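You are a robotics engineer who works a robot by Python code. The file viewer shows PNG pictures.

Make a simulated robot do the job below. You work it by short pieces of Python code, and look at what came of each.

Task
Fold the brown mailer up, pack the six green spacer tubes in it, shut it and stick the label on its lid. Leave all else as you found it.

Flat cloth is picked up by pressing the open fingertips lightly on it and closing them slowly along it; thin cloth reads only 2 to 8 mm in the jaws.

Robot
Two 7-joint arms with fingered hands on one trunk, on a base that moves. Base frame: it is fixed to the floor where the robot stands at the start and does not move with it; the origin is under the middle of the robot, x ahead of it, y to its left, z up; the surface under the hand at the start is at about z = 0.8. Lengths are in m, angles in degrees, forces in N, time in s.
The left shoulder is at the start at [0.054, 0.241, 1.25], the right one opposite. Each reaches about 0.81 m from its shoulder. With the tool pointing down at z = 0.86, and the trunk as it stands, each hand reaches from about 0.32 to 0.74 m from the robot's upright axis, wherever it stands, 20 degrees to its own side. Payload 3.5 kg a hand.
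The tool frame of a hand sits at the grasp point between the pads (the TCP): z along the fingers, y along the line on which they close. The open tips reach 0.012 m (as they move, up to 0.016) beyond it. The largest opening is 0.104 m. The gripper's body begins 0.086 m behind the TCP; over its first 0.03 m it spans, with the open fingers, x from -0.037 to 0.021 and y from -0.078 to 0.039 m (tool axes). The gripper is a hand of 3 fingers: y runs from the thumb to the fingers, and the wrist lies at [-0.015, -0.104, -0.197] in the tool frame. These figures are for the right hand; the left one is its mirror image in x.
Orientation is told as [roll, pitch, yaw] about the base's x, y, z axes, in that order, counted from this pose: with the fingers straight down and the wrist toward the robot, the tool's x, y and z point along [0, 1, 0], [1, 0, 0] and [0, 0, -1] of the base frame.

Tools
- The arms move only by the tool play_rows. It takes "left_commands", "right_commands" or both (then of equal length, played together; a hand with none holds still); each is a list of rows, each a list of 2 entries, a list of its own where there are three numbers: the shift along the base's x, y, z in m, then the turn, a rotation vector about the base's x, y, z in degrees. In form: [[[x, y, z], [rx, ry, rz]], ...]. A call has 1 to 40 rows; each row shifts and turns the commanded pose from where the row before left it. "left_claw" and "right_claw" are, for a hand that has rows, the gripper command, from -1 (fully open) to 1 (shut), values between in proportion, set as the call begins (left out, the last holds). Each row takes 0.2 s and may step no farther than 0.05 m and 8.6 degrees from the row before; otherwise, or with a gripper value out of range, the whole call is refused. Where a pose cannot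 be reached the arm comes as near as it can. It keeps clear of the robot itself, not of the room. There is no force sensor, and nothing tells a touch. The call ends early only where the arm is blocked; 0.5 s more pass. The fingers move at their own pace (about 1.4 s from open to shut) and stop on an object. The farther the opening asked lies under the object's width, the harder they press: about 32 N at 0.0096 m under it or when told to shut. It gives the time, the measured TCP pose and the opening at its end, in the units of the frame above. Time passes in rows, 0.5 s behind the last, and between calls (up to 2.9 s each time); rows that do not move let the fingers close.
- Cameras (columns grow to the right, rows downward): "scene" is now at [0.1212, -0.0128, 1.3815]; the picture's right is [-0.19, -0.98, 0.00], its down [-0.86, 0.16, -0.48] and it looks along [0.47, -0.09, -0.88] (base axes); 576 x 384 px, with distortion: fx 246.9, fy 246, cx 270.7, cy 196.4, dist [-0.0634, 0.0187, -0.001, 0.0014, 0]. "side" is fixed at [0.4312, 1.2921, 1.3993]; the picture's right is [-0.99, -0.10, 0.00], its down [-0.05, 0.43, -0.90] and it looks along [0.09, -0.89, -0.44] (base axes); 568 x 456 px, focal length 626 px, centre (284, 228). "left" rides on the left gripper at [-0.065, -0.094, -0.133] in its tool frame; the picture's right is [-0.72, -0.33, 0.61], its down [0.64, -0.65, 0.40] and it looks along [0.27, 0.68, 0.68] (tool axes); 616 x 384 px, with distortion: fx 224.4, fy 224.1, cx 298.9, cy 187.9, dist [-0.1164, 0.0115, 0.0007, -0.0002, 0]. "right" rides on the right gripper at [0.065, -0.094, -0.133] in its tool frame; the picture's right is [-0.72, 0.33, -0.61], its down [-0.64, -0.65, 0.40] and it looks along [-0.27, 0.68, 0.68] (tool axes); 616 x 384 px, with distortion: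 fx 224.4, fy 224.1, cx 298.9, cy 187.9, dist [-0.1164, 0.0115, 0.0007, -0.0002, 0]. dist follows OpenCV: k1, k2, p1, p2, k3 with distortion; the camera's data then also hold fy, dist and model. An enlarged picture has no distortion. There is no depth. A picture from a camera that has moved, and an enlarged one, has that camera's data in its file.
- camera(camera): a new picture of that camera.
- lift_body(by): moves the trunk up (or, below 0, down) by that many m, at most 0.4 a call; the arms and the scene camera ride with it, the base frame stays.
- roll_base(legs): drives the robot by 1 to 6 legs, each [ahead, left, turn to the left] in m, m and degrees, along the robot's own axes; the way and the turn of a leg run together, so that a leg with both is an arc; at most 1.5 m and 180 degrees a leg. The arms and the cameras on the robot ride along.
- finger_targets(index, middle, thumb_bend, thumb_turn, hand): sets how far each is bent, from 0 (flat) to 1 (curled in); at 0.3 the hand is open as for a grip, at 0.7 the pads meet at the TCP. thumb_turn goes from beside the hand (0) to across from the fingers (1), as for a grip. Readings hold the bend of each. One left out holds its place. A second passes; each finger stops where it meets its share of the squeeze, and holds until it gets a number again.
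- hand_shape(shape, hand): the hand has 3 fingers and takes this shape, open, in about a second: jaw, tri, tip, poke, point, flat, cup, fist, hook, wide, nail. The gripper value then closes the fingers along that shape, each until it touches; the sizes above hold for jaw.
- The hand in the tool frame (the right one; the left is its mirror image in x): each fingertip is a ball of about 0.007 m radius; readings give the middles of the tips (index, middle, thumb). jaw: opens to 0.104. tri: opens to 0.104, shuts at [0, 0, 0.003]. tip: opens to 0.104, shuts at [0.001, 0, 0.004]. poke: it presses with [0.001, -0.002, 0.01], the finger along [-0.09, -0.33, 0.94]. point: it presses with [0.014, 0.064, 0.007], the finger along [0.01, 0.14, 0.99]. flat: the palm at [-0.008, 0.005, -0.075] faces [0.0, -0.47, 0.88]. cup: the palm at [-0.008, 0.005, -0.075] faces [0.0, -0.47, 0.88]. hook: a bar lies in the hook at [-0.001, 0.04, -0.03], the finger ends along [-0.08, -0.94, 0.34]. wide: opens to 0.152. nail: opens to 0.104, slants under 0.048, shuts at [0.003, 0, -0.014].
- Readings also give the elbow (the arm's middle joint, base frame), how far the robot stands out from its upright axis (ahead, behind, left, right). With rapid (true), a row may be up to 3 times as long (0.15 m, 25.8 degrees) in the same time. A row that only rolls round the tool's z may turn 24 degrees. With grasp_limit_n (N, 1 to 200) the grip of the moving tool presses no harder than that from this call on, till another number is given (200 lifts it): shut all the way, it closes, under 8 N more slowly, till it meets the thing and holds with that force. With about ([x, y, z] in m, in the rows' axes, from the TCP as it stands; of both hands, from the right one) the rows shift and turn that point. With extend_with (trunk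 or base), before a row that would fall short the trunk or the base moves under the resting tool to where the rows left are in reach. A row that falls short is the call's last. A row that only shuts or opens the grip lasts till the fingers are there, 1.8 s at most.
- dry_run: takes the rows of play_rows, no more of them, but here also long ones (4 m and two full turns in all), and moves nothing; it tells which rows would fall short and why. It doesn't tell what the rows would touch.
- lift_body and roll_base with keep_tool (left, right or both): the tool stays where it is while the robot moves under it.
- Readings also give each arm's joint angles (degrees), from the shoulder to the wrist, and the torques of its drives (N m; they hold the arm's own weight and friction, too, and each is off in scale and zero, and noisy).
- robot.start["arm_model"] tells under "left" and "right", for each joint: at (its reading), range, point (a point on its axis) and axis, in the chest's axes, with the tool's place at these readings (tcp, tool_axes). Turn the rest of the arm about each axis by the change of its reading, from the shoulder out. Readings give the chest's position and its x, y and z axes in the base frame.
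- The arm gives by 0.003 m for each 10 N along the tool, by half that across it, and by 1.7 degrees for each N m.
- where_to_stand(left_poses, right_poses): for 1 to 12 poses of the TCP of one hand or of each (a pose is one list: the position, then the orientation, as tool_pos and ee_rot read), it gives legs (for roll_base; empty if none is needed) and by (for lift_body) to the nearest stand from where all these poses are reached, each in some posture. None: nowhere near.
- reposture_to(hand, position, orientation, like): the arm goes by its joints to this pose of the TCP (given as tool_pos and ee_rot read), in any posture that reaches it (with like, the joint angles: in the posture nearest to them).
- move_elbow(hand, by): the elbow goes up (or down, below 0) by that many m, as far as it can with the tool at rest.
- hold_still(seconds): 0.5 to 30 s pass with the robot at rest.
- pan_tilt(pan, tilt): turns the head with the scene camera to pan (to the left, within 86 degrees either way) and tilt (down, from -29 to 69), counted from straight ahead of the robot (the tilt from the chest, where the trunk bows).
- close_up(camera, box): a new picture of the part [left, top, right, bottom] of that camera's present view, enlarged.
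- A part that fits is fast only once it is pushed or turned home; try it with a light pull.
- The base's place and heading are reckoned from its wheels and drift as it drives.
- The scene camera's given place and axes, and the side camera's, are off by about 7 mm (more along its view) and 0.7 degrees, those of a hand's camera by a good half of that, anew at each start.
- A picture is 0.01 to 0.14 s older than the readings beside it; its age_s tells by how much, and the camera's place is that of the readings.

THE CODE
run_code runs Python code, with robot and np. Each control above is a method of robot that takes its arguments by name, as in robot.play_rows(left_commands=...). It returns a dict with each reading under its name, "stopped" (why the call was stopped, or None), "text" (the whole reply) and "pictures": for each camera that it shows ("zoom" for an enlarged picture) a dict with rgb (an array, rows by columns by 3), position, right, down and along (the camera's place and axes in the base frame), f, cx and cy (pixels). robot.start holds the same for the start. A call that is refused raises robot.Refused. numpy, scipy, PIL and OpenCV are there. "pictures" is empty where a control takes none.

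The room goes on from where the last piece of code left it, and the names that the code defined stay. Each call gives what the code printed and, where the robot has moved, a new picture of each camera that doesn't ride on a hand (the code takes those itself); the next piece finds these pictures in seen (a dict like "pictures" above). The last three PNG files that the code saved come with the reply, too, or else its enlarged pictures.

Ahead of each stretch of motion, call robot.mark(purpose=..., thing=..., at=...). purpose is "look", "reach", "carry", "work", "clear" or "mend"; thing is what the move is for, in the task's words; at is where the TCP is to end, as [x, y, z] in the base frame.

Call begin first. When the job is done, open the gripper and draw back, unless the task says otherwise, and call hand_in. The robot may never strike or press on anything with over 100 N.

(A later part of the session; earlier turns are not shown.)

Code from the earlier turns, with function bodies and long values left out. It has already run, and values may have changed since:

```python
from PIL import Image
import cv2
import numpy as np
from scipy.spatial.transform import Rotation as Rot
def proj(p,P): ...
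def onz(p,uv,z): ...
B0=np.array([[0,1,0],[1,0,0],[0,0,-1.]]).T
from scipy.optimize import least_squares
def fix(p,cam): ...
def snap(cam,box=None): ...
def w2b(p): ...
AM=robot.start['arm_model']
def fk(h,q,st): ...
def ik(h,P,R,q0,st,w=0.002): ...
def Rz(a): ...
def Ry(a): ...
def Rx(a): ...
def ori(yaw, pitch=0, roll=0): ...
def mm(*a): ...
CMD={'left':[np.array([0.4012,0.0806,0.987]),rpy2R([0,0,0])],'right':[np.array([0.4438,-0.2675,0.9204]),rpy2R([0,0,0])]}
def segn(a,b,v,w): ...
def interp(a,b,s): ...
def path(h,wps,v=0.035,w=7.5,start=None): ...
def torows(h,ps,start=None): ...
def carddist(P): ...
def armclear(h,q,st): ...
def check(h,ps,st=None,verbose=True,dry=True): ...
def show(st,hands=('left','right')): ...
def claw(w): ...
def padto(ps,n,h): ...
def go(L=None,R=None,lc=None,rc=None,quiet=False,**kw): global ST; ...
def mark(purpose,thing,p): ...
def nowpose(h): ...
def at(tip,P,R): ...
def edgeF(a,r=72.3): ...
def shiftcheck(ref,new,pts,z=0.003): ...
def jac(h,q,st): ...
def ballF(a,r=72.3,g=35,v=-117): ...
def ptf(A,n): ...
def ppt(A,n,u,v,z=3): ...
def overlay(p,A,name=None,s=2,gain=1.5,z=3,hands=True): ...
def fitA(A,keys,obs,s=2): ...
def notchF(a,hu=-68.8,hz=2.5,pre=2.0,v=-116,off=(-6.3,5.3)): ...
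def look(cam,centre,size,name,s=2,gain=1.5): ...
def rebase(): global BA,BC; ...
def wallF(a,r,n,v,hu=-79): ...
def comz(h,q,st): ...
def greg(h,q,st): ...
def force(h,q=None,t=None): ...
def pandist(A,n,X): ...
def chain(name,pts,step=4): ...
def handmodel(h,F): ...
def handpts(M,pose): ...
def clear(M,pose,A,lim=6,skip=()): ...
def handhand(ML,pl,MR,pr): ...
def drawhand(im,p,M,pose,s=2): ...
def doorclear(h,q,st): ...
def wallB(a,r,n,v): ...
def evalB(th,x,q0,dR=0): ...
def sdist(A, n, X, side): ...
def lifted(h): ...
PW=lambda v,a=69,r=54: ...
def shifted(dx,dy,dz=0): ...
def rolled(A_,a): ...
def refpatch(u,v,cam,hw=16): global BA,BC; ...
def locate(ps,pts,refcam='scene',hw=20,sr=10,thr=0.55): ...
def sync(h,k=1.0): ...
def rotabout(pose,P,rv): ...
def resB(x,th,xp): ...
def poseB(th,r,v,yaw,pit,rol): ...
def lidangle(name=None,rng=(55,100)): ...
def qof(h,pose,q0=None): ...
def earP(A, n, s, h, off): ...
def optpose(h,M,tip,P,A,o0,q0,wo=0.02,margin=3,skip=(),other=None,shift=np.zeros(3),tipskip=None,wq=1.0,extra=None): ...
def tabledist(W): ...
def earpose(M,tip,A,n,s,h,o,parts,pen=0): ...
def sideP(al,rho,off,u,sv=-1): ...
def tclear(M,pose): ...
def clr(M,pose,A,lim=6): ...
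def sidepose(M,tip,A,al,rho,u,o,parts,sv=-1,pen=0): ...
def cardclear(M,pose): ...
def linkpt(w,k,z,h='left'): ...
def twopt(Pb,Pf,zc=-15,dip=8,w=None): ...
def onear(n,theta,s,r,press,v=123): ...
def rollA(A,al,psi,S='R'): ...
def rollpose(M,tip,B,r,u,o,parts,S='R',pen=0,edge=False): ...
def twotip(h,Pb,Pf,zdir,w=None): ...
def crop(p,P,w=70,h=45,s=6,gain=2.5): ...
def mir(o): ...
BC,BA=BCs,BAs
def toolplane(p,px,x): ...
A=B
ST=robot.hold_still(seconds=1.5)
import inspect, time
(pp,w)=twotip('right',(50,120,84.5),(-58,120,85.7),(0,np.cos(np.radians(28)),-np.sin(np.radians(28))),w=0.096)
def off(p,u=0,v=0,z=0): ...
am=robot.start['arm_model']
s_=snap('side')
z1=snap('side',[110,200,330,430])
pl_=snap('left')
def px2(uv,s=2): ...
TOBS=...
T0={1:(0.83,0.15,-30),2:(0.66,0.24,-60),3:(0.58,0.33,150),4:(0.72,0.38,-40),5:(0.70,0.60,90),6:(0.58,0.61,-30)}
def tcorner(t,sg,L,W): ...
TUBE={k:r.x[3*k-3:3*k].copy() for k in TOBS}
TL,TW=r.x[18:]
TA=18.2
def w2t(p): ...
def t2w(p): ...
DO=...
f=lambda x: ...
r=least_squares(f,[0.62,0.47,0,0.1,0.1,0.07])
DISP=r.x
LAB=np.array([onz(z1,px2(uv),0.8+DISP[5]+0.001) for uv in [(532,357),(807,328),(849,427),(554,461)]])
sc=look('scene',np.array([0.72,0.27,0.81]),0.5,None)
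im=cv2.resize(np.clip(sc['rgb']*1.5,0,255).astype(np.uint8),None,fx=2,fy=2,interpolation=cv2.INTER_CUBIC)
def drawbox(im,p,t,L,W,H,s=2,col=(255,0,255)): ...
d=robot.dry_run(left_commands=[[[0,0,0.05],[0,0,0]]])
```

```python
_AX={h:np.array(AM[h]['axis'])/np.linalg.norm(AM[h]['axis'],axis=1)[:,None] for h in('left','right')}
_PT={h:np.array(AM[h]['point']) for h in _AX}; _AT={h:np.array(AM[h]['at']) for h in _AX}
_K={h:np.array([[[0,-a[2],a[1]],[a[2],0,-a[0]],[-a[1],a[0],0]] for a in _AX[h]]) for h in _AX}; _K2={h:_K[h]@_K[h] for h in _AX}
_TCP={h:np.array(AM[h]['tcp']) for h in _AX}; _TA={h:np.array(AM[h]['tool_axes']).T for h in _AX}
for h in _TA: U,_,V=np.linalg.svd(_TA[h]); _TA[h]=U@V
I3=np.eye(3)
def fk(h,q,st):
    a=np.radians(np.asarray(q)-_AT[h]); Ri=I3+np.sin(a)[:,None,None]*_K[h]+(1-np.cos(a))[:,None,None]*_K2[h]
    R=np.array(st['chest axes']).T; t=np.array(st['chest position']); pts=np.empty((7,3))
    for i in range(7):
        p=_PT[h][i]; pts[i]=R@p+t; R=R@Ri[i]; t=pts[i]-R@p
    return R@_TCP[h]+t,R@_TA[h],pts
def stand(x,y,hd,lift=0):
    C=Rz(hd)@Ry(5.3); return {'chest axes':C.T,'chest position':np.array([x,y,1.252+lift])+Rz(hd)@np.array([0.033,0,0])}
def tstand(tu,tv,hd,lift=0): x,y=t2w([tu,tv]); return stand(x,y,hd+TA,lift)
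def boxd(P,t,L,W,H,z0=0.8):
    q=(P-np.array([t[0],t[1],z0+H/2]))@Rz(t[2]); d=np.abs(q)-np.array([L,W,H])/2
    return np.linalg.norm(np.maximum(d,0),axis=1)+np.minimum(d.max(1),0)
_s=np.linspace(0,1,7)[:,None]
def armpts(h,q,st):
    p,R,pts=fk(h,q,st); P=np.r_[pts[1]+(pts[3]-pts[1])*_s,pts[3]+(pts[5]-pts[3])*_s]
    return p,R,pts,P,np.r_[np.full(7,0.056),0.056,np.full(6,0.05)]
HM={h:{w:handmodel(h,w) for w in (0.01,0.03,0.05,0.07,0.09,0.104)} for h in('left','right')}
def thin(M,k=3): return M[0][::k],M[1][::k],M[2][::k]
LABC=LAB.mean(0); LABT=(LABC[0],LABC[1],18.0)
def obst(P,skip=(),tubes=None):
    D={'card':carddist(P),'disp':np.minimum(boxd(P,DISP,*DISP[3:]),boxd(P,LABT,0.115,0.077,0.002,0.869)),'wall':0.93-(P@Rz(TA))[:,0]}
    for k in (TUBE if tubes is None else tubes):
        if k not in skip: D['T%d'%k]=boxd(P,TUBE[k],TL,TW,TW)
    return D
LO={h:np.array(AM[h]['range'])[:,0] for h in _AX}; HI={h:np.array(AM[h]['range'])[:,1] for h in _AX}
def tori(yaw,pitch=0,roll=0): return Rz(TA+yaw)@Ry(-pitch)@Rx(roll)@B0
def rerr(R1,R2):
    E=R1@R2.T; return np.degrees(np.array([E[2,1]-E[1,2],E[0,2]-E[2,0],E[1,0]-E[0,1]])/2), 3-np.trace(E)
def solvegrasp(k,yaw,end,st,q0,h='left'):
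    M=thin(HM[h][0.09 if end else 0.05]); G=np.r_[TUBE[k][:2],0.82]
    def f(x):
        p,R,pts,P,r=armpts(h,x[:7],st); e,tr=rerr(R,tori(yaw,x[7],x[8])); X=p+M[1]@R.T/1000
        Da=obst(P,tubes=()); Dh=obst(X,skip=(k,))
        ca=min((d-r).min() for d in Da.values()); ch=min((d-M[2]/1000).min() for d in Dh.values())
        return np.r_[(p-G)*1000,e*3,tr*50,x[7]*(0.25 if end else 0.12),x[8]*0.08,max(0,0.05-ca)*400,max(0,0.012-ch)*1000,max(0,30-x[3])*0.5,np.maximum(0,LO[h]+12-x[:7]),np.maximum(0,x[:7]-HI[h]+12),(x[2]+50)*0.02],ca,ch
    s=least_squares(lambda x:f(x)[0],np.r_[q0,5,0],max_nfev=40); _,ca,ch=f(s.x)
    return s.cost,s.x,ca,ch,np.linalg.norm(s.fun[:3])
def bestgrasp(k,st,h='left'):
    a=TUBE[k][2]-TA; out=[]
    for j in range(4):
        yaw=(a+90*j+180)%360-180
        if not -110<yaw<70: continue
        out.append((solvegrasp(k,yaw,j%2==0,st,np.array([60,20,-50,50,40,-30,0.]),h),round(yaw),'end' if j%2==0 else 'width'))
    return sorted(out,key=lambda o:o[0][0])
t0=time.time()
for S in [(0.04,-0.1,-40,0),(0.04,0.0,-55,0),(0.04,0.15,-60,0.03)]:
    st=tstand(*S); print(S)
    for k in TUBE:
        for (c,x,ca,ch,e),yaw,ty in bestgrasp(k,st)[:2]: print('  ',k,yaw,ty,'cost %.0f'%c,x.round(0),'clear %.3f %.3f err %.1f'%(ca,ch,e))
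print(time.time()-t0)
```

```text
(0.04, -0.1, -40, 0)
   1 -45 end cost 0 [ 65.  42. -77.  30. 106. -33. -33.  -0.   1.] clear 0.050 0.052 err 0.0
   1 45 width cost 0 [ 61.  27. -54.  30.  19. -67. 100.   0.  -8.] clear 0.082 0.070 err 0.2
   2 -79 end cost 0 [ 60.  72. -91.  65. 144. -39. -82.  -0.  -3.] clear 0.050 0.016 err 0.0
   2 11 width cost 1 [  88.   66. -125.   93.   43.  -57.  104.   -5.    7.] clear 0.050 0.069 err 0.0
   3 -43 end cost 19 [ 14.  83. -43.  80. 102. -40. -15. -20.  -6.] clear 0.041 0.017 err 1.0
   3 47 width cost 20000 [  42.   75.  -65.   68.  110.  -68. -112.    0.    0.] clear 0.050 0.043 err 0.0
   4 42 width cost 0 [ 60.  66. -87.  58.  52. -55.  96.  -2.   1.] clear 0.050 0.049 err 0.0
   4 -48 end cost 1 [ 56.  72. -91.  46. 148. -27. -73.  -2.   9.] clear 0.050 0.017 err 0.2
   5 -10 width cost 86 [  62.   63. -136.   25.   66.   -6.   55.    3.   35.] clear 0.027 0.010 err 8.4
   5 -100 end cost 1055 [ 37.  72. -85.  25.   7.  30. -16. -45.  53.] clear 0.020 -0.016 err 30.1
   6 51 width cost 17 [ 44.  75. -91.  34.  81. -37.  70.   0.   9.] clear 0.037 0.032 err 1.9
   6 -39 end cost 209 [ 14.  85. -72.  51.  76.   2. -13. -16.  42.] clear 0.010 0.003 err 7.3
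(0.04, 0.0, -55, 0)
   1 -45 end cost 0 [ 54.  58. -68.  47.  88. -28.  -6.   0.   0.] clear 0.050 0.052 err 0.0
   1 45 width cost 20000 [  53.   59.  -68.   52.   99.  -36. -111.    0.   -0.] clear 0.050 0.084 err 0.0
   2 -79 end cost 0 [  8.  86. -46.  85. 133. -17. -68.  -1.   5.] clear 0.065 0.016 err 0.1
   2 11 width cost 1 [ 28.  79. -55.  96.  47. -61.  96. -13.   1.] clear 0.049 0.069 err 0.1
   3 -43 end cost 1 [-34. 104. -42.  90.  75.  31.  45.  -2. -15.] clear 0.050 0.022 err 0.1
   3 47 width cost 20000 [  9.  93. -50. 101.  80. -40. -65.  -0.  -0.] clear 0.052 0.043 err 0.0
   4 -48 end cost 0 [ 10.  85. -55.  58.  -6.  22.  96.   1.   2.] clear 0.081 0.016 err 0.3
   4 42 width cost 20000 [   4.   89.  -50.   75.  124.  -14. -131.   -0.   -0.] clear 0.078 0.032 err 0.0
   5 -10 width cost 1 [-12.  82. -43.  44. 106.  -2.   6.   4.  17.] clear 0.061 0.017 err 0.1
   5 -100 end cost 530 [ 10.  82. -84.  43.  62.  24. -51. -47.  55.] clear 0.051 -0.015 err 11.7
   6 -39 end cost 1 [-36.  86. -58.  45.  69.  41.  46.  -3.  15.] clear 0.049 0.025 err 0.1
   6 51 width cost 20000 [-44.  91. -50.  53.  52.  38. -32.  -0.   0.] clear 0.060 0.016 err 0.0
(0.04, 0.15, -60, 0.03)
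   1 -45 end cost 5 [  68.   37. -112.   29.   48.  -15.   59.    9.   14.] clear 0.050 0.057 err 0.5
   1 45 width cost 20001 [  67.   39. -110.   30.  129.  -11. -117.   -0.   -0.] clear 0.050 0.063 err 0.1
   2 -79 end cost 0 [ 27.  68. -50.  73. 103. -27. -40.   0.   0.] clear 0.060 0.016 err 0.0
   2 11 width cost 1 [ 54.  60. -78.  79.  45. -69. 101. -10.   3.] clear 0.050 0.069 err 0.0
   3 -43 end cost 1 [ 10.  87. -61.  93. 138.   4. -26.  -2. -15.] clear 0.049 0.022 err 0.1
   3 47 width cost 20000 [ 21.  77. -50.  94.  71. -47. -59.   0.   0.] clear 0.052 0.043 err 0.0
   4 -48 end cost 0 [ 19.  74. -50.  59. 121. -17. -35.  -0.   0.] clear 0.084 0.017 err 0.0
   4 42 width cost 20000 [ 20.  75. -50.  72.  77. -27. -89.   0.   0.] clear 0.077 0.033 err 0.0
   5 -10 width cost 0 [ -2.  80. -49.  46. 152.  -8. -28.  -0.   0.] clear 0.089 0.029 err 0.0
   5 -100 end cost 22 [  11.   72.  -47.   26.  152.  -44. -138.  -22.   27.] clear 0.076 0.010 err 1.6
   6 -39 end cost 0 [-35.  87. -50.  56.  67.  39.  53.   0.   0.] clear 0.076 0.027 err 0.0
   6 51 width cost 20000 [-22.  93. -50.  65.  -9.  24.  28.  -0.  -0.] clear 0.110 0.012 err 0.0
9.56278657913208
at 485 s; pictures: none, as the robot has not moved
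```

```python
def fkJ(h,q,st):
    a=np.radians(np.asarray(q)-_AT[h]); Ri=I3+np.sin(a)[:,None,None]*_K[h]+(1-np.cos(a))[:,None,None]*_K2[h]
    R=np.array(st['chest axes']).T; t=np.array(st['chest position']); pts=np.empty((7,3)); ax=np.empty((7,3))
    for i in range(7):
        p=_PT[h][i]; pts[i]=R@p+t; ax[i]=R@_AX[h][i]; R=R@Ri[i]; t=pts[i]-R@p
    P=R@_TCP[h]+t; return P,R@_TA[h],np.r_[np.cross(ax,P-pts).T,ax.T*0.17]
def ikf(h,pose,q,st,n=8):
    q=np.array(q,float)
    for i in range(n):
        P,R,J=fkJ(h,q,st); e=np.r_[pose[0]-P,Rot.from_matrix(pose[1]@R.T).as_rotvec()*0.17]
        if np.linalg.norm(e)<1e-4: break
        free=np.ones(7)
        for _ in range(3):
            Jf=J*free; dq=np.degrees(Jf.T@np.linalg.solve(Jf@Jf.T+1e-4*np.eye(6),e)); bad=((q+dq<LO[h]+1)|(q+dq>HI[h]-1))&(free>0)
            if not bad.any(): break
            free[bad]=0
        q=q+dq*min(1,15/max(1e-9,np.abs(dq).max()))
    return q,np.linalg.norm(e)*1000
def boxdist(P,Aa,bc,ba,names=None):
    X=((P-np.r_[bc,0.8])@Rz(ba))*1000
    return np.min([pandist(Aa,n,X) for n in (names or ('F','B','lid','tuck','dL','dR','oL','iL','oR','iR'))],axis=0)/1000
def simseq(h,ps,q,st,bc=None,ba=None,M=None,skip=(),tubes=(),verbose=False):
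    out={'err':0,'arm':9,'hand':9,'q4':180,'lim':99,'dq':0}; M=M or thin(HM[h][0.09]); Q=[]
    for p in ps:
        qn,e=ikf(h,p,q,st); out['dq']=max(out['dq'],np.abs(qn-q).max()); q=qn; Q.append(q)
        _,R,pts,P,r=armpts(h,q,st); X=p[0]+M[1]@p[1].T/1000
        Da=obst(P,tubes=()); Dh=obst(X,skip,tubes)
        if bc is not None: Da['box']=boxdist(P,A,bc,ba); Dh['box']=boxdist(X,A,bc,ba)
        ka=min(Da,key=lambda k:(Da[k]-r).min()); kh=min(Dh,key=lambda k:(Dh[k]-M[2]/1000).min())
        ca=(Da[ka]-r).min(); ch=(Dh[kh]-M[2]/1000).min()
        if ca<out['arm']: out['arm']=ca; out['ka']=ka
        if ch<out['hand']: out['hand']=ch; out['kh']=kh
        out['err']=max(out['err'],e); out['q4']=min(out['q4'],q[3]); out['lim']=min(out['lim'],np.minimum(q-LO[h],HI[h]-q).min())
        if verbose: print(w2t(p[0]).round(3),q.round(0),'e%.1f'%e,ka,round(ca,3),kh,round(ch,3),'elb',w2t(pts[3]).round(2))
    return q,{k:(round(float(v),3) if not isinstance(v,str) else v) for k,v in out.items()},Q
def lin(wps,v=0.045,w=8): return path('left',wps[1:],v=v,w=w,start=wps[0])
def up(p,z): return (np.r_[p[0][:2],z],p[1])
GR={1:(-45,0,0),2:(-79,0,0),3:(-43,0,-12),4:(-48,0,0),5:(-10,0,12),6:(-39,0,12)}
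def gpose(k): return (np.r_[TUBE[k][:2],0.819],tori(*GR[k]))
def trial(S,bt,q0,order=(5,6,4,3,1,2),slots={5:52,6:87,4:17,3:-17,1:-52,2:-87},pr=True):
    st=tstand(*S); bc=t2w(bt[:2]); ba=bt[2]+TA; bp=lambda u,v,z: np.r_[bc,0.8]+Rz(ba)@np.array([u,v,z])/1000
    cur=(bp(-20,120,150),tori(bt[2]-80)); q=q0
    for i in range(6): q,e=ikf('left',cur,q,st,20)
    res=[]
    for k in order:
        g=gpose(k); hi=1.10 if k in(5,6) else 0.95
        via=(np.r_[t2w([0.60,-0.03]),0.97],interp(cur,g,0.5)[1]); 
        over=[(np.r_[t2w([0.74,0.22]),0.96],g[1])] if k in(5,6) else []
        pl=(bp(0,slots[k],23),tori(bt[2]-(90 if k==5 else 0),0,GR[k][2]))
        out=[via]+over+[up(g,0.90),g]; back=[up(g,0.90)]+over+[(via[0],interp(g,pl,0.5)[1]),(bp(-40,150,150),pl[1]),up(pl,0.93),pl,up(pl,0.93),(bp(-40,150,150),pl[1])]
        q,r1,_=simseq('left',lin([cur]+out),q,st,bc,ba); qg=q
        q,r2,Q=simseq('left',lin([g]+back),q,st,bc,ba); cur=back[-1]
        if pr: print(' ',k,qg.round(0),r1,'\n       ',q.round(0),r2)
        res+=[r1,r2]
    return res
t0=time.time()
for S in [(0.04,0.05,-58,0.03)]:
    print(S); trial(S,(0.42,-0.29,-38),np.array([20,75,-60,80,90,-30,-13.]))
print(time.time()-t0)
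```

```text
(0.04, 0.05, -58, 0.03)
  5 [  8.  78. -68.  36.  -8.   9. 130.] {'err': 1.928, 'arm': 0.077, 'hand': 0.019, 'q4': 35.95, 'lim': 17.301, 'dq': 39.089, 'ka': 'card', 'kh': 'disp'} 
        [-49. 126.  11. 120. -59.   1. 124.] {'err': 90.719, 'arm': 0.072, 'hand': 0.006, 'q4': 48.914, 'lim': 1.875, 'dq': 43.95, 'ka': 'box', 'kh': 'box'}
  6 [ 136.  130. -138.   46.  -61.   36.   98.] {'err': 0.082, 'arm': -0.001, 'hand': 0.028, 'q4': 46.184, 'lim': 1.123, 'dq': 37.038, 'ka': 'card', 'kh': 'disp'} 
        [-63. 146.  31. 131.  42. -74. 127.] {'err': 104.239, 'arm': 0.031, 'hand': 0.01, 'q4': 56.6, 'lim': 1.139, 'dq': 32.614, 'ka': 'card', 'kh': 'box'}
  4 [  8.  78. -49.  54. -18.  22. 106.] {'err': 0.097, 'arm': 0.081, 'hand': 0.017, 'q4': 53.578, 'lim': 8.417, 'dq': 20.681, 'ka': 'card', 'kh': 'disp'} 
        [ 18.  48. -32. 134.  15. -95.  67.] {'err': 0.092, 'arm': -0.014, 'hand': 0.01, 'q4': 62.719, 'lim': 8.212, 'dq': 27.565, 'ka': 'card', 'kh': 'box'}
  3 [-49.  56.  24.  92.  90. -22. -14.] {'err': 0.022, 'arm': -0.003, 'hand': 0.026, 'q4': 91.689, 'lim': 4.151, 'dq': 29.412, 'ka': 'card', 'kh': 'card'} 
        [  9.  57. -26. 135.  21. -78.  75.] {'err': 0.093, 'arm': -0.012, 'hand': 0.01, 'q4': 95.655, 'lim': 7.279, 'dq': 23.24, 'ka': 'card', 'kh': 'box'}
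  1 [-65. 130.   2.  74. 103.   3.  39.] {'err': 96.22, 'arm': 0.062, 'hand': 0.051, 'q4': 70.916, 'lim': 1.049, 'dq': 52.915, 'ka': 'card', 'kh': 'box'} 
        [-51. 145.  -5. 134. 161.  50.  -5.] {'err': 173.027, 'arm': 0.086, 'hand': 0.01, 'q4': 71.373, 'lim': 1.017, 'dq': 29.3, 'ka': 'card', 'kh': 'box'}
  2 [ 14.  78. -48.  77. 132. -22. -66.] {'err': 37.259, 'arm': 0.07, 'hand': 0.048, 'q4': 76.505, 'lim': 1.584, 'dq': 34.629, 'ka': 'card', 'kh': 'box'} 
        [-51. 143.  -5. 134. 159.  49.  -5.] {'err': 197.973, 'arm': 0.086, 'hand': 0.01, 'q4': 83.646, 'lim': 1.077, 'dq': 34.548, 'ka': 'card', 'kh': 'box'}
1.5571632385253906
at 485 s; pictures: none, as the robot has not moved
```

```python
from scipy.sparse import lil_matrix
MLe=thin(HM['left'][0.09],4); MLw=thin(HM['left'][0.05],4)
SL={5:52,6:87,4:17,3:-17,1:-52,2:-87}
def postcost(q,h='left'):
    return np.r_[max(0,38-q[3])*0.5,max(0,q[3]-120)*0.5,np.maximum(0,LO[h]+20-q)*.5,np.maximum(0,q-HI[h]+20)*.5,max(0,q[5]+25)*0.25,max(0,q[1]-72)*0.2]
def keyres(k,S,B,x,pr=False):
    st=tstand(0.045,S[0],S[1],S[2]/100); bc=t2w(B[:2]/100); ba=B[2]+TA; qg,qp,pt,rl,yo=x[:7],x[7:14],x[14],x[15],x[16]
    end=k!=5; M=MLe if end else MLw
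    p,R,pts,P,r=armpts('left',qg,st); e,tr=rerr(R,tori(GR[k][0],pt,rl)); X=p+M[1]@R.T/1000
    ca=min((d-r).min() for d in obst(P,tubes=()).values()); ch=min((d-M[2]/1000).min() for d in obst(X,skip=(k,)).values())
    o=np.r_[(p-np.r_[TUBE[k][:2],0.819])*1000,e*3,tr*50,max(0,0.065-ca)*400,max(0,0.012-ch)*1000,postcost(qg),pt*(0.4 if end else 0.2),rl*0.2]
    p2,R2,pts,P,r=armpts('left',qp,st); e,tr=rerr(R2,tori(B[2]-(0 if end else 90),pt,rl)); X=p2+M[1]@R2.T/1000
    cb=(np.minimum(carddist(P),boxdist(P,A,bc,ba,('lid','tuck','dL')))-r).min()
    o=np.r_[o,(p2-(np.r_[bc,0.822]+Rz(ba)@np.array([0,SL[k]/1000,0])))*1000,e*3,tr*50,max(0,0.05-cb)*400,postcost(qp),(qg-qp)*0.04,yo]
    if pr: print(k,qg.round(0),qp.round(0),'tilt %.0f %.0f'%(pt,rl),'clear %.3f %.3f %.3f'%(ca,ch,cb),'cost %.0f'%(o@o/2))
    return o
KS=[1,2,3,4,5,6]
def allres(x):
    S,B=x[:3],x[3:6]; o=[keyres(k,S,B,x[6+17*i:23+17*i]) for i,k in enumerate(KS)]
    c=np.array([B[:2]/100+Rz(B[2])[:2,:2]@np.array([a*0.079,b*0.127]) for a in(-1,1) for b in(-1,1)])
    return np.r_[np.concatenate(o),max(0,0.285-c[:,0].min())*1000,max(0,-0.46-c[:,1].min())*1000,max(0,B[1]+25)*2,(B[0]-40)*.3,(B[2]+30)*0.1]
x0=np.r_[0.05,-42,2,42,-29,-35,np.concatenate([np.r_[40,68,-70,55,100,-30,-10,55,35,-70,75,20,-50,40,0,0,0] for k in KS])]
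n1=len(keyres(1,x0[:3],x0[3:6],x0[6:23])); Sp=lil_matrix((n1*6+5,len(x0)),dtype=int); Sp[:,:6]=1
for i in range(6): Sp[n1*i:n1*i+n1,6+17*i:23+17*i]=1
t0=time.time(); xs=np.ones(len(x0)); xs[0]=0.01
sol=least_squares(allres,x0,jac_sparsity=Sp,x_scale=xs,max_nfev=150,tr_options={'atol':1e-10,'btol':1e-10,'maxiter':2000}); x=sol.x; print(time.time()-t0,sol.cost,x[:6].round(3))
for i,k in enumerate(KS): keyres(k,x[:3],x[3:6],x[6+17*i:23+17*i],True)
```

```text
42.10686492919922 134.79512592150573 [  0.097 -50.234  -2.389  51.444 -24.998 -70.832]
1 [  84.   34. -128.   41.   73.  -20.   42.] [  84.   20. -117.   89.   27.  -55.   79.] tilt 4 14 clear 0.061 0.057 0.077 cost 14
2 [  76.   70. -105.   85.   87.  -24.  -15.] [  76.   19. -101.   83.   40.  -57.   61.] tilt -4 7 clear 0.064 0.015 0.050 cost 12
3 [  92.   85. -127.   93.  102.  -23.   10.] [  88.   24. -119.   66.  104.  -30.   23.] tilt -13 -16 clear 0.060 0.021 0.087 cost 29
4 [ 62.  77. -91.  72.  80. -22.   4.] [  79.   30. -104.   82.   42.  -48.   52.] tilt -3 9 clear 0.072 0.017 0.050 cost 9
5 [  77.   73. -127.   37.  126.  -31.   -6.] [  81.   19. -107.   41.  125.  -59. -106.] tilt -14 11 clear 0.086 0.023 0.049 cost 18
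6 [  82.   98. -128.   64.  145.  -26.  -58.] [  92.   25. -127.   64.   87.  -33.   26.] tilt -12 6 clear 0.066 0.025 0.088 cost 39
at 485 s; pictures: none, as the robot has not moved
```

```python
BT=np.array([41.5,-28.5,-37.])
def allres2(x): return np.concatenate([keyres(k,x[:3],BT,x[3+17*i:20+17*i]) for i,k in enumerate(KS)])
x0=np.r_[0.05,-45,0,sol.x[6:]]; Sp=lil_matrix((n1*6,len(x0)),dtype=int); Sp[:,:3]=1
for i in range(6): Sp[n1*i:n1*i+n1,3+17*i:20+17*i]=1
t0=time.time(); xs=np.ones(len(x0)); xs[0]=0.01
sol2=least_squares(allres2,x0,jac_sparsity=Sp,x_scale=xs,max_nfev=150,tr_options={'atol':1e-10,'btol':1e-10,'maxiter':2000}); x=sol2.x; print(time.time()-t0,sol2.cost,x[:3].round(3))
for i,k in enumerate(KS): keyres(k,x[:3],BT,x[3+17*i:20+17*i],True)
```

```text
16.560083627700806 160.83985174229542 [  0.109 -52.345  -1.638]
1 [  82.   36. -127.   38.   81.  -17.   35.] [  73.   -6. -103.   58.   33.  -80.   93.] tilt 4 11 clear 0.062 0.056 0.145 cost 18
2 [ 59.  70. -83.  78. 101. -32. -30.] [ 69.  -5. -91.  54.  35. -71.  87.] tilt -5 -1 clear 0.064 0.015 0.115 cost 23
3 [  92.   85. -127.   96.   80.  -26.   30.] [  84.   12. -114.   73.   60.  -53.   98.] tilt -14 -9 clear 0.060 0.019 0.081 cost 34
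4 [ 46.  79. -75.  76.  60. -23.  20.] [ 62.   8. -83.  73.  21. -89.  79.] tilt -2 13 clear 0.068 0.017 0.063 cost 17
5 [  78.   79. -127.   48.  113.  -23.    8.] [  89.   24. -121.   80.   91.  -27.  -22.] tilt -9 11 clear 0.096 0.025 0.049 cost 10
6 [  81.  101. -127.   70.  129.  -20.  -45.] [  88.   18. -118.   81.   60.  -67.   89.] tilt -14 10 clear 0.070 0.023 0.082 cost 60
at 485 s; pictures: none, as the robot has not moved
```

```python
A.update(sL=88,iL=92)
r0=nowpose('right'); park=(np.array([0.30,-0.36,1.0]),Rz(10)@Ry(-25)@Rx(20)@B0)
r1=off(pp,-0.5,0,10); r2=off(pp,-3,-35,30); r3=(off(pp,-45,-140,55)[0],interp(pp,park,0.4)[1])
psR=path('right',[r1+(0.012,),r2+(0.02,),r3+(0.04,),park+(0.04,)])
MR=handmodel('right',0.096); ML=handmodel('left',0.009); pl=nowpose('left')
for p in psR[2:]: print((w2b(p[0])*1000).round(0),clr(MR,p,A,12),handhand(ML,pl,MR,p))
q=check('right',psR); print(doorclear('right',q,ST))
# left drag
BT=np.array([42.5,-28.5,-37.]); bc2=t2w(BT[:2]/100); ba2=BT[2]+TA
lrel=w2b(CMD['left'][0]); L1=(np.r_[bc2,0.8]+Rz(ba2)@lrel,Rz(ba2-BA)@CMD['left'][1])
psL=path('left',[L1],v=0.012,w=3)
q=check('left',psL); print(simseq('left',psL,np.array(ST['left_joint angles']),ST,verbose=True)[1])
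```

```text
[ -6. 120. 101.] {'thumb/sL': 11.5, 'middle/sL': 11.5} 14.0
[ -7. 108. 108.] {} 17.7
[ -8.  97. 115.] {} 21.5
[ -8.  85. 121.] {} 23.1
[-22.  50. 130.] {} 36.1
[-36.  15. 138.] {} 66.8
[-50. -20. 146.] {} 102.6
[-76. -47. 157.] {} 134.4
[-102.  -73.  168.] {} 166.3
[-128.  -99.  179.] {} 200.4
[-154. -126.  189.] {} 235.9
[-180. -152.  200.] {} 272.2
right n 14 q [-18.  -2.  44. 144.  75. -83. -25.] err 21.2 card clear 0.270 elbow [-0.05 -0.36  0.96]
   dry: right hand would fall short: row 13, 14 (row 13: joint 4 at its end (1 is at the shoulder); short by 0.039 m and 6.0 degrees; the last pose is in reach with the trunk moved by 0.05 m; with extend_with the robot looks for a place from which the rows are in reach)
right 
0.17468376167664595
left n 11 q [ 65.  16. -72.  47. 101. -71. -87.] err 0.0 card clear 0.055 elbow [0.31 0.19 1.11]
   dry: every row is in reach
left 
[ 0.381 -0.178  0.834] [ 56.  36. -80.  98.  69. -46. -21.] e0.0 card 0.094 card 0.157 elb [0.34 0.19 1.09]
[ 0.392 -0.178  0.834] [ 57.  35. -80.  94.  75. -46. -28.] e0.0 card 0.087 card 0.153 elb [0.34 0.18 1.09]
[ 0.403 -0.178  0.834] [ 58.  34. -79.  91.  80. -48. -35.] e0.0 card 0.082 card 0.149 elb [0.34 0.18 1.09]
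[ 0.414 -0.178  0.834] [ 59.  32. -79.  86.  85. -49. -42.] e0.0 card 0.076 card 0.147 elb [0.35 0.17 1.1 ]
[ 0.425 -0.177  0.834] [ 60.  31. -78.  82.  89. -51. -49.] e0.0 card 0.072 card 0.146 elb [0.35 0.16 1.1 ]
[ 0.436 -0.177  0.834] [ 61.  29. -77.  78.  92. -54. -56.] e0.0 card 0.068 card 0.146 elb [0.35 0.15 1.1 ]
[ 0.446 -0.177  0.834] [ 62.  27. -77.  73.  95. -57. -62.] e0.0 card 0.066 card 0.147 elb [0.35 0.14 1.1 ]
[ 0.457 -0.177  0.834] [ 62.  25. -76.  67.  98. -60. -68.] e0.0 card 0.065 card 0.149 elb [0.35 0.13 1.1 ]
[ 0.468 -0.176  0.834] [ 63.  23. -75.  61. 100. -63. -74.] e0.0 card 0.066 card 0.149 elb [0.36 0.12 1.1 ]
[ 0.479 -0.176  0.834] [ 64.  20. -74.  55. 101. -66. -80.] e0.0 card 0.069 card 0.147 elb [0.36 0.1  1.11]
[ 0.49  -0.176  0.834] [ 66.  17. -74.  47. 103. -70. -87.] e0.1 card 0.074 card 0.147 elb [0.36 0.08 1.11]
{'err': 0.061, 'arm': 0.065, 'hand': 0.146, 'q4': 46.931, 'lim': 39.708, 'dq': 7.843, 'ka': 'card', 'kh': 'card'}
at 485 s; pictures: scene, side
```

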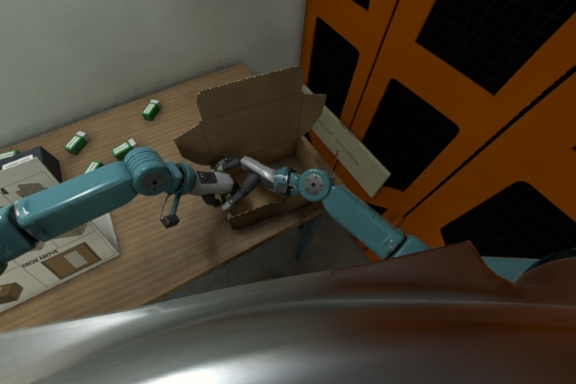

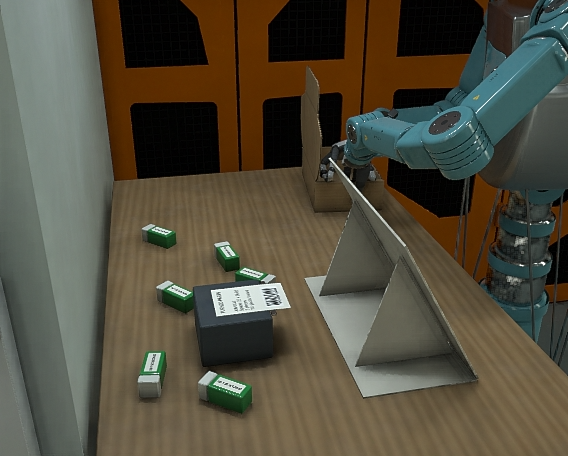

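```python
park=(np.array([0.335,-0.37,0.96]),Rz(5)@Ry(-12)@Rx(15)@B0)
r3=(off(pp,-40,-140,50)[0],interp(pp,park,0.45)[1])
psR=path('right',[r1+(0.012,),r2+(0.02,),r3+(0.04,),park+(0.04,)])
print([clr(MR,p,A,15) for p in psR[3:]])
q=check('right',psR); qs=simseq('right',psR,np.array(ST['right_joint angles']),ST)[0]; print(qs.round(0))
if q[3]<138:
    mark('clear','mailer',park[0]); go(R=psR); show(ST,['left'])
    p1=look('scene',mm(0,0,60),0.45,None); overlay(p1,A,'a.png',gain=1.8)
    look('right',mm(0,120,10),0.2,'b.png',gain=3); look('left',mm(0,-120,10),0.25,'c.png',gain=3)
```

```text
[{'middle/lid': 13.9}, {'middle/lid': 14.8}, {}, {}, {}, {}, {}, {}, {}, {}, {}]
right n 14 q [ -5.  -5.  34. 144.  43. -96. -17.] err 10.9 card clear 0.270 elbow [ 0.02 -0.34  0.95]
   dry: right hand would fall short: row 13, 14 (row 13: joint 4 at its end (1 is at the shoulder); short by 0.008 m and 1.0 degrees; the last pose is in reach with the trunk moved by 0.05 m; with extend_with the robot looks for a place from which the rows are in reach)
right 
[-35.  56.  17. 141.  46. -42.  33.]
at 485 s; pictures: scene, side
```

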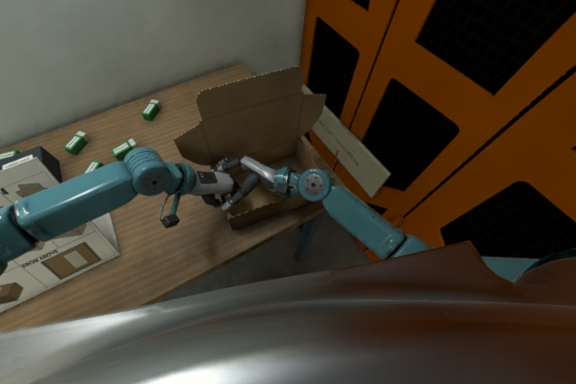

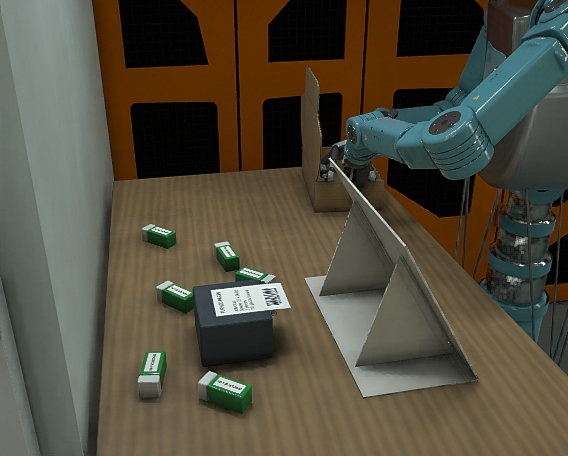

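```python
qa=np.array([47.5,28.5,-49.8,72.1,77.9,-80.0,-79.9]); qb=np.array([16.1,16.3,-35.2,97.4,68.0,-38.8,16.4])
a0=fk('right',qa,ST)[:2]; a1=fk('right',qb,ST)[:2]; u_=(a0[0]+[0,0,0.09],a0[1]); m_=interp(u_,a1,0.55); m_=(m_[0]+[-0.015,-0.004,0.02],m_[1])
pt_=path('right',[u_,m_,(a1[0]+[0.008,-0.029,0.012],a1[1]),a1],w=8,start=a0)
print(simseq('right',pt_,qa,ST)[0].round(0),qb)
park=(np.array([0.335,-0.345,0.95]),Rz(10)@Ry(0)@Rx(48)@B0)
r3=(off(pp,-40,-140,50)[0],interp(pp,park,0.45)[1])
psR=path('right',[r1+(0.012,),off(pp,-8,-35,30)+(0.02,),r3+(0.04,),park+(0.04,)])
print([clr(MR,p,A,15) for p in psR[3:]],min(handhand(ML,pl,MR,p) for p in psR[2:]))
q=check('right',psR); qs=simseq('right',psR,np.array(ST['right_joint angles']),ST)[0]; print(qs.round(0),doorclear('right',qs,ST),doorclear('right',q,ST))
```

```text
[ 16.  16. -35.  97.  68. -39.  16.] [ 16.1  16.3 -35.2  97.4  68.  -38.8  16.4]
[{}, {}, {}, {}, {}, {}, {}, {}, {}, {}] 14.0
right n 13 q [-24.  52.  12. 125.  92. -47.  11.] err 0.0 card clear 0.270 elbow [-0.01 -0.59  1.08]
   dry: every row is in reach
right 
[-26.  59.  10. 125.  96. -40.  10.] 0.11572646222539645 0.12257788446698809
at 485 s; pictures: scene, side
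```

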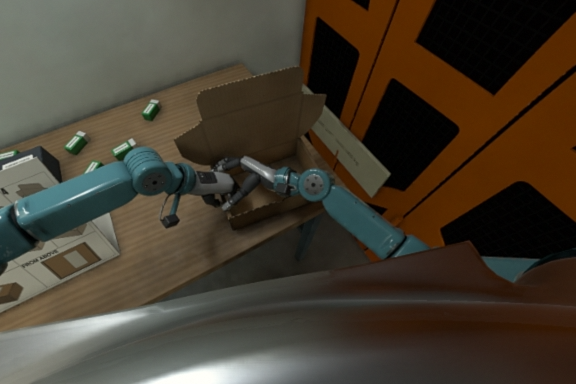

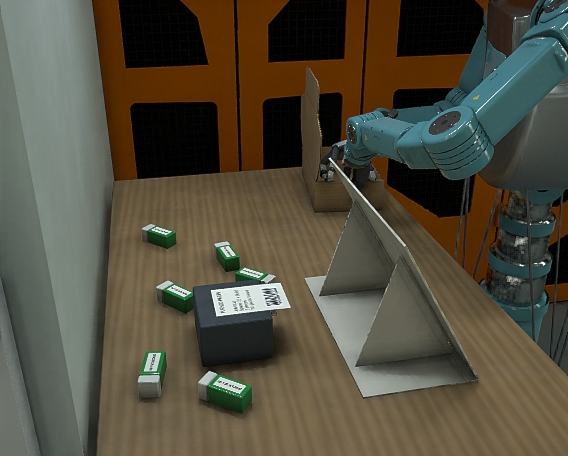

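```python
mark('clear','mailer',park[0]); go(R=psR); show(ST,['left'])
p1=look('scene',mm(0,0,60),0.45,None); overlay(p1,A,'a.png',gain=1.8)
look('right',mm(0,120,10),0.2,'b.png',gain=3); look('left',mm(0,-120,10),0.25,'c.png',gain=3);
```

```text
right tcp(box) [-140.9 -142.1  151.8] dev [1.7 2.3 1.8] rotdev [-0.  -0.  -0.1] w 0.0955 jaw [0.35, 0.34, 0.33, 0.98]
    tips(box) [[-90.7, -136.2, 151.8], [-87.1, -148.5, 141.4], [-196.0, -138.6, 150.6]] q [-25.0, 58.4, 9.7, 124.8, 94.6, -40.9, 11.6]
left tcp(box) [-14.1 126.3  32.1] dev [-0.3  0.1 -1.9] rotdev [-0.1  0.1  0.2] w 0.0097 jaw [0.67, 0.68, 0.69, 1.0]
    tips(box) [[-20.1, 114.7, 27.9], [-2.5, 113.4, 31.8], [-13.6, 133.8, 30.2]] q [54.1, 36.3, -79.3, 101.2, 63.1, -45.7, -13.3]
at 489 s; pictures: scene, side, a.png, b.png, c.png
```

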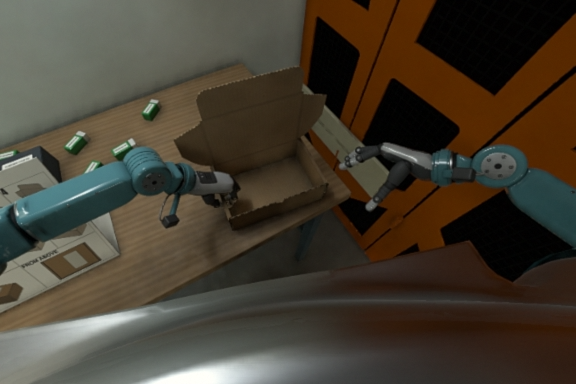

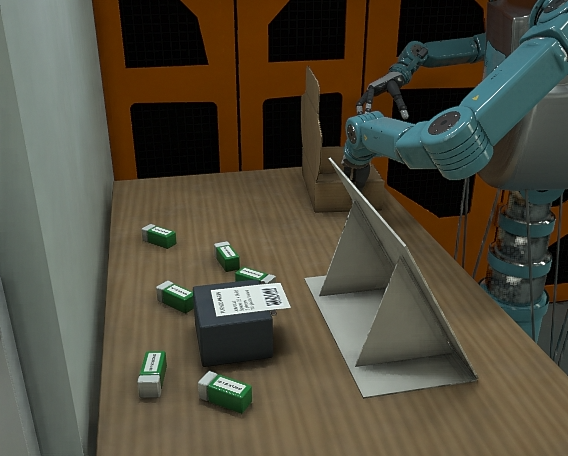

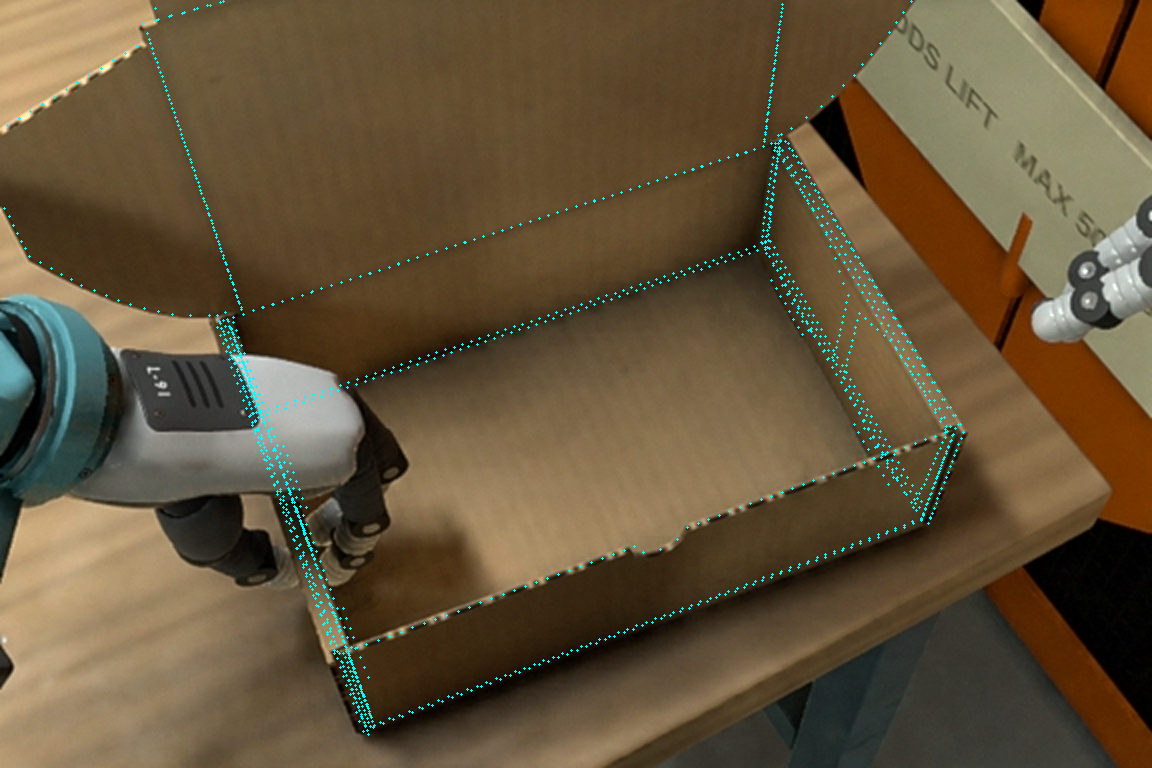

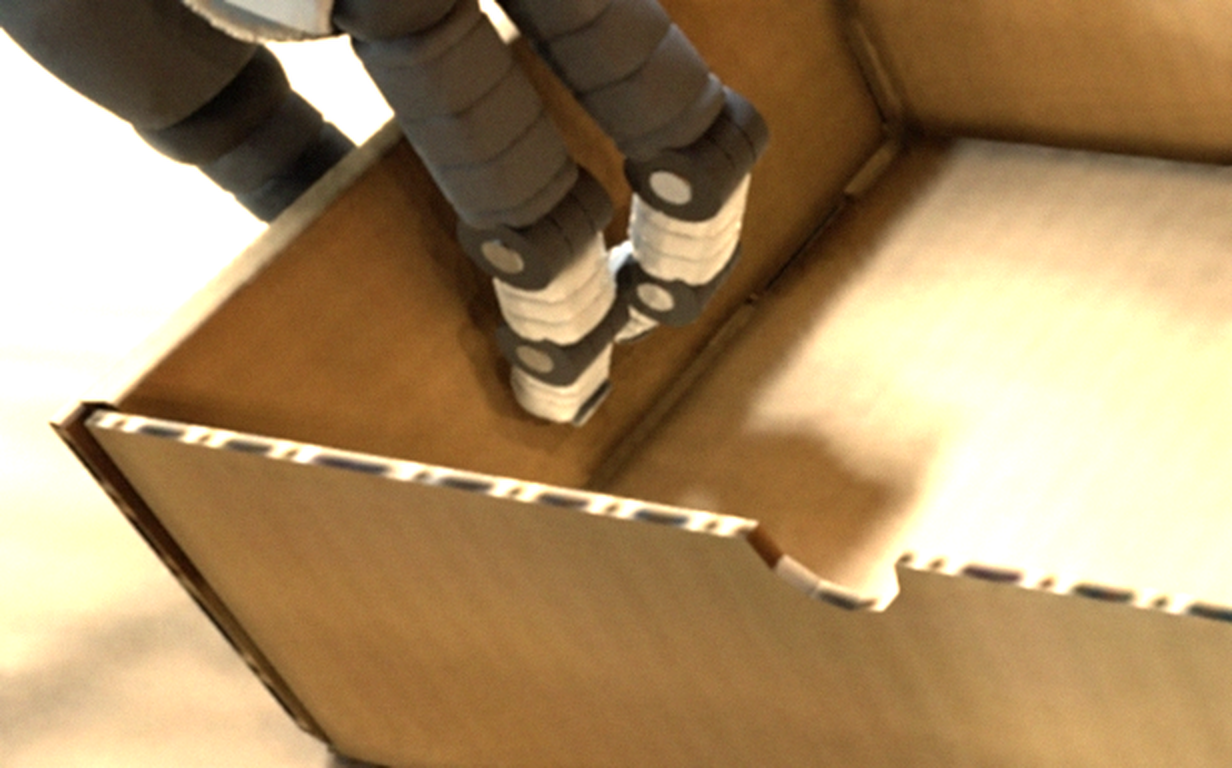

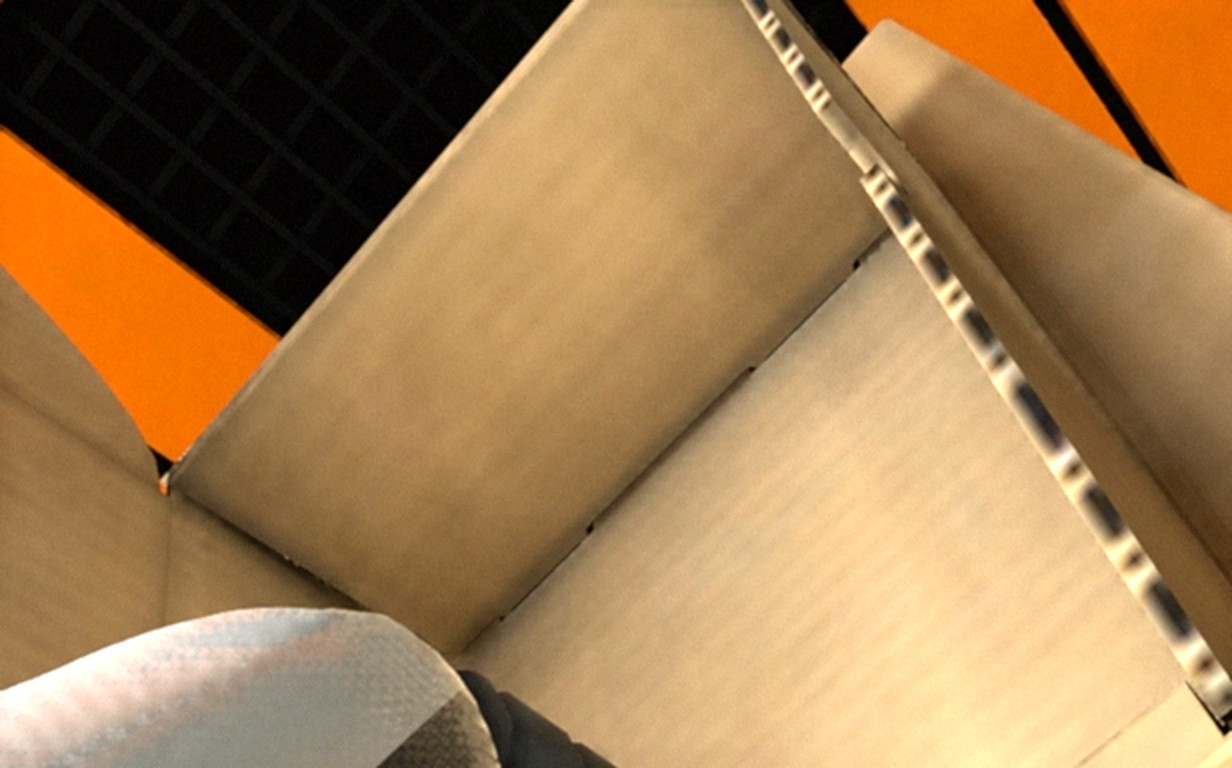

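```python
q1=look('right',mm(45,118,5),0.07,'a.png',gain=4)
q2=look('left',mm(0,-118,5),0.12,'b.png',gain=2.5)
q3=look('side',mm(0,122,75),0.2,'c.png',gain=1.8)
for nm,q,v in (('right',q1,117.5),('left',q2,-117.5)):
    print(nm,(w2b(q['position'])*1000).round(0),[((proj(q,mm(25,v,z))+.5)*2).round(0) for z in (3,4,6)])
```

```text
right [-231. -194.  284.] [array([588., 474.]), array([586., 470.]), array([581., 462.])]
left [-85. 212. 163.] [array([528., 535.]), array([522., 531.]), array([512., 522.])]
at 489 s; pictures: a.png, b.png, c.png
```

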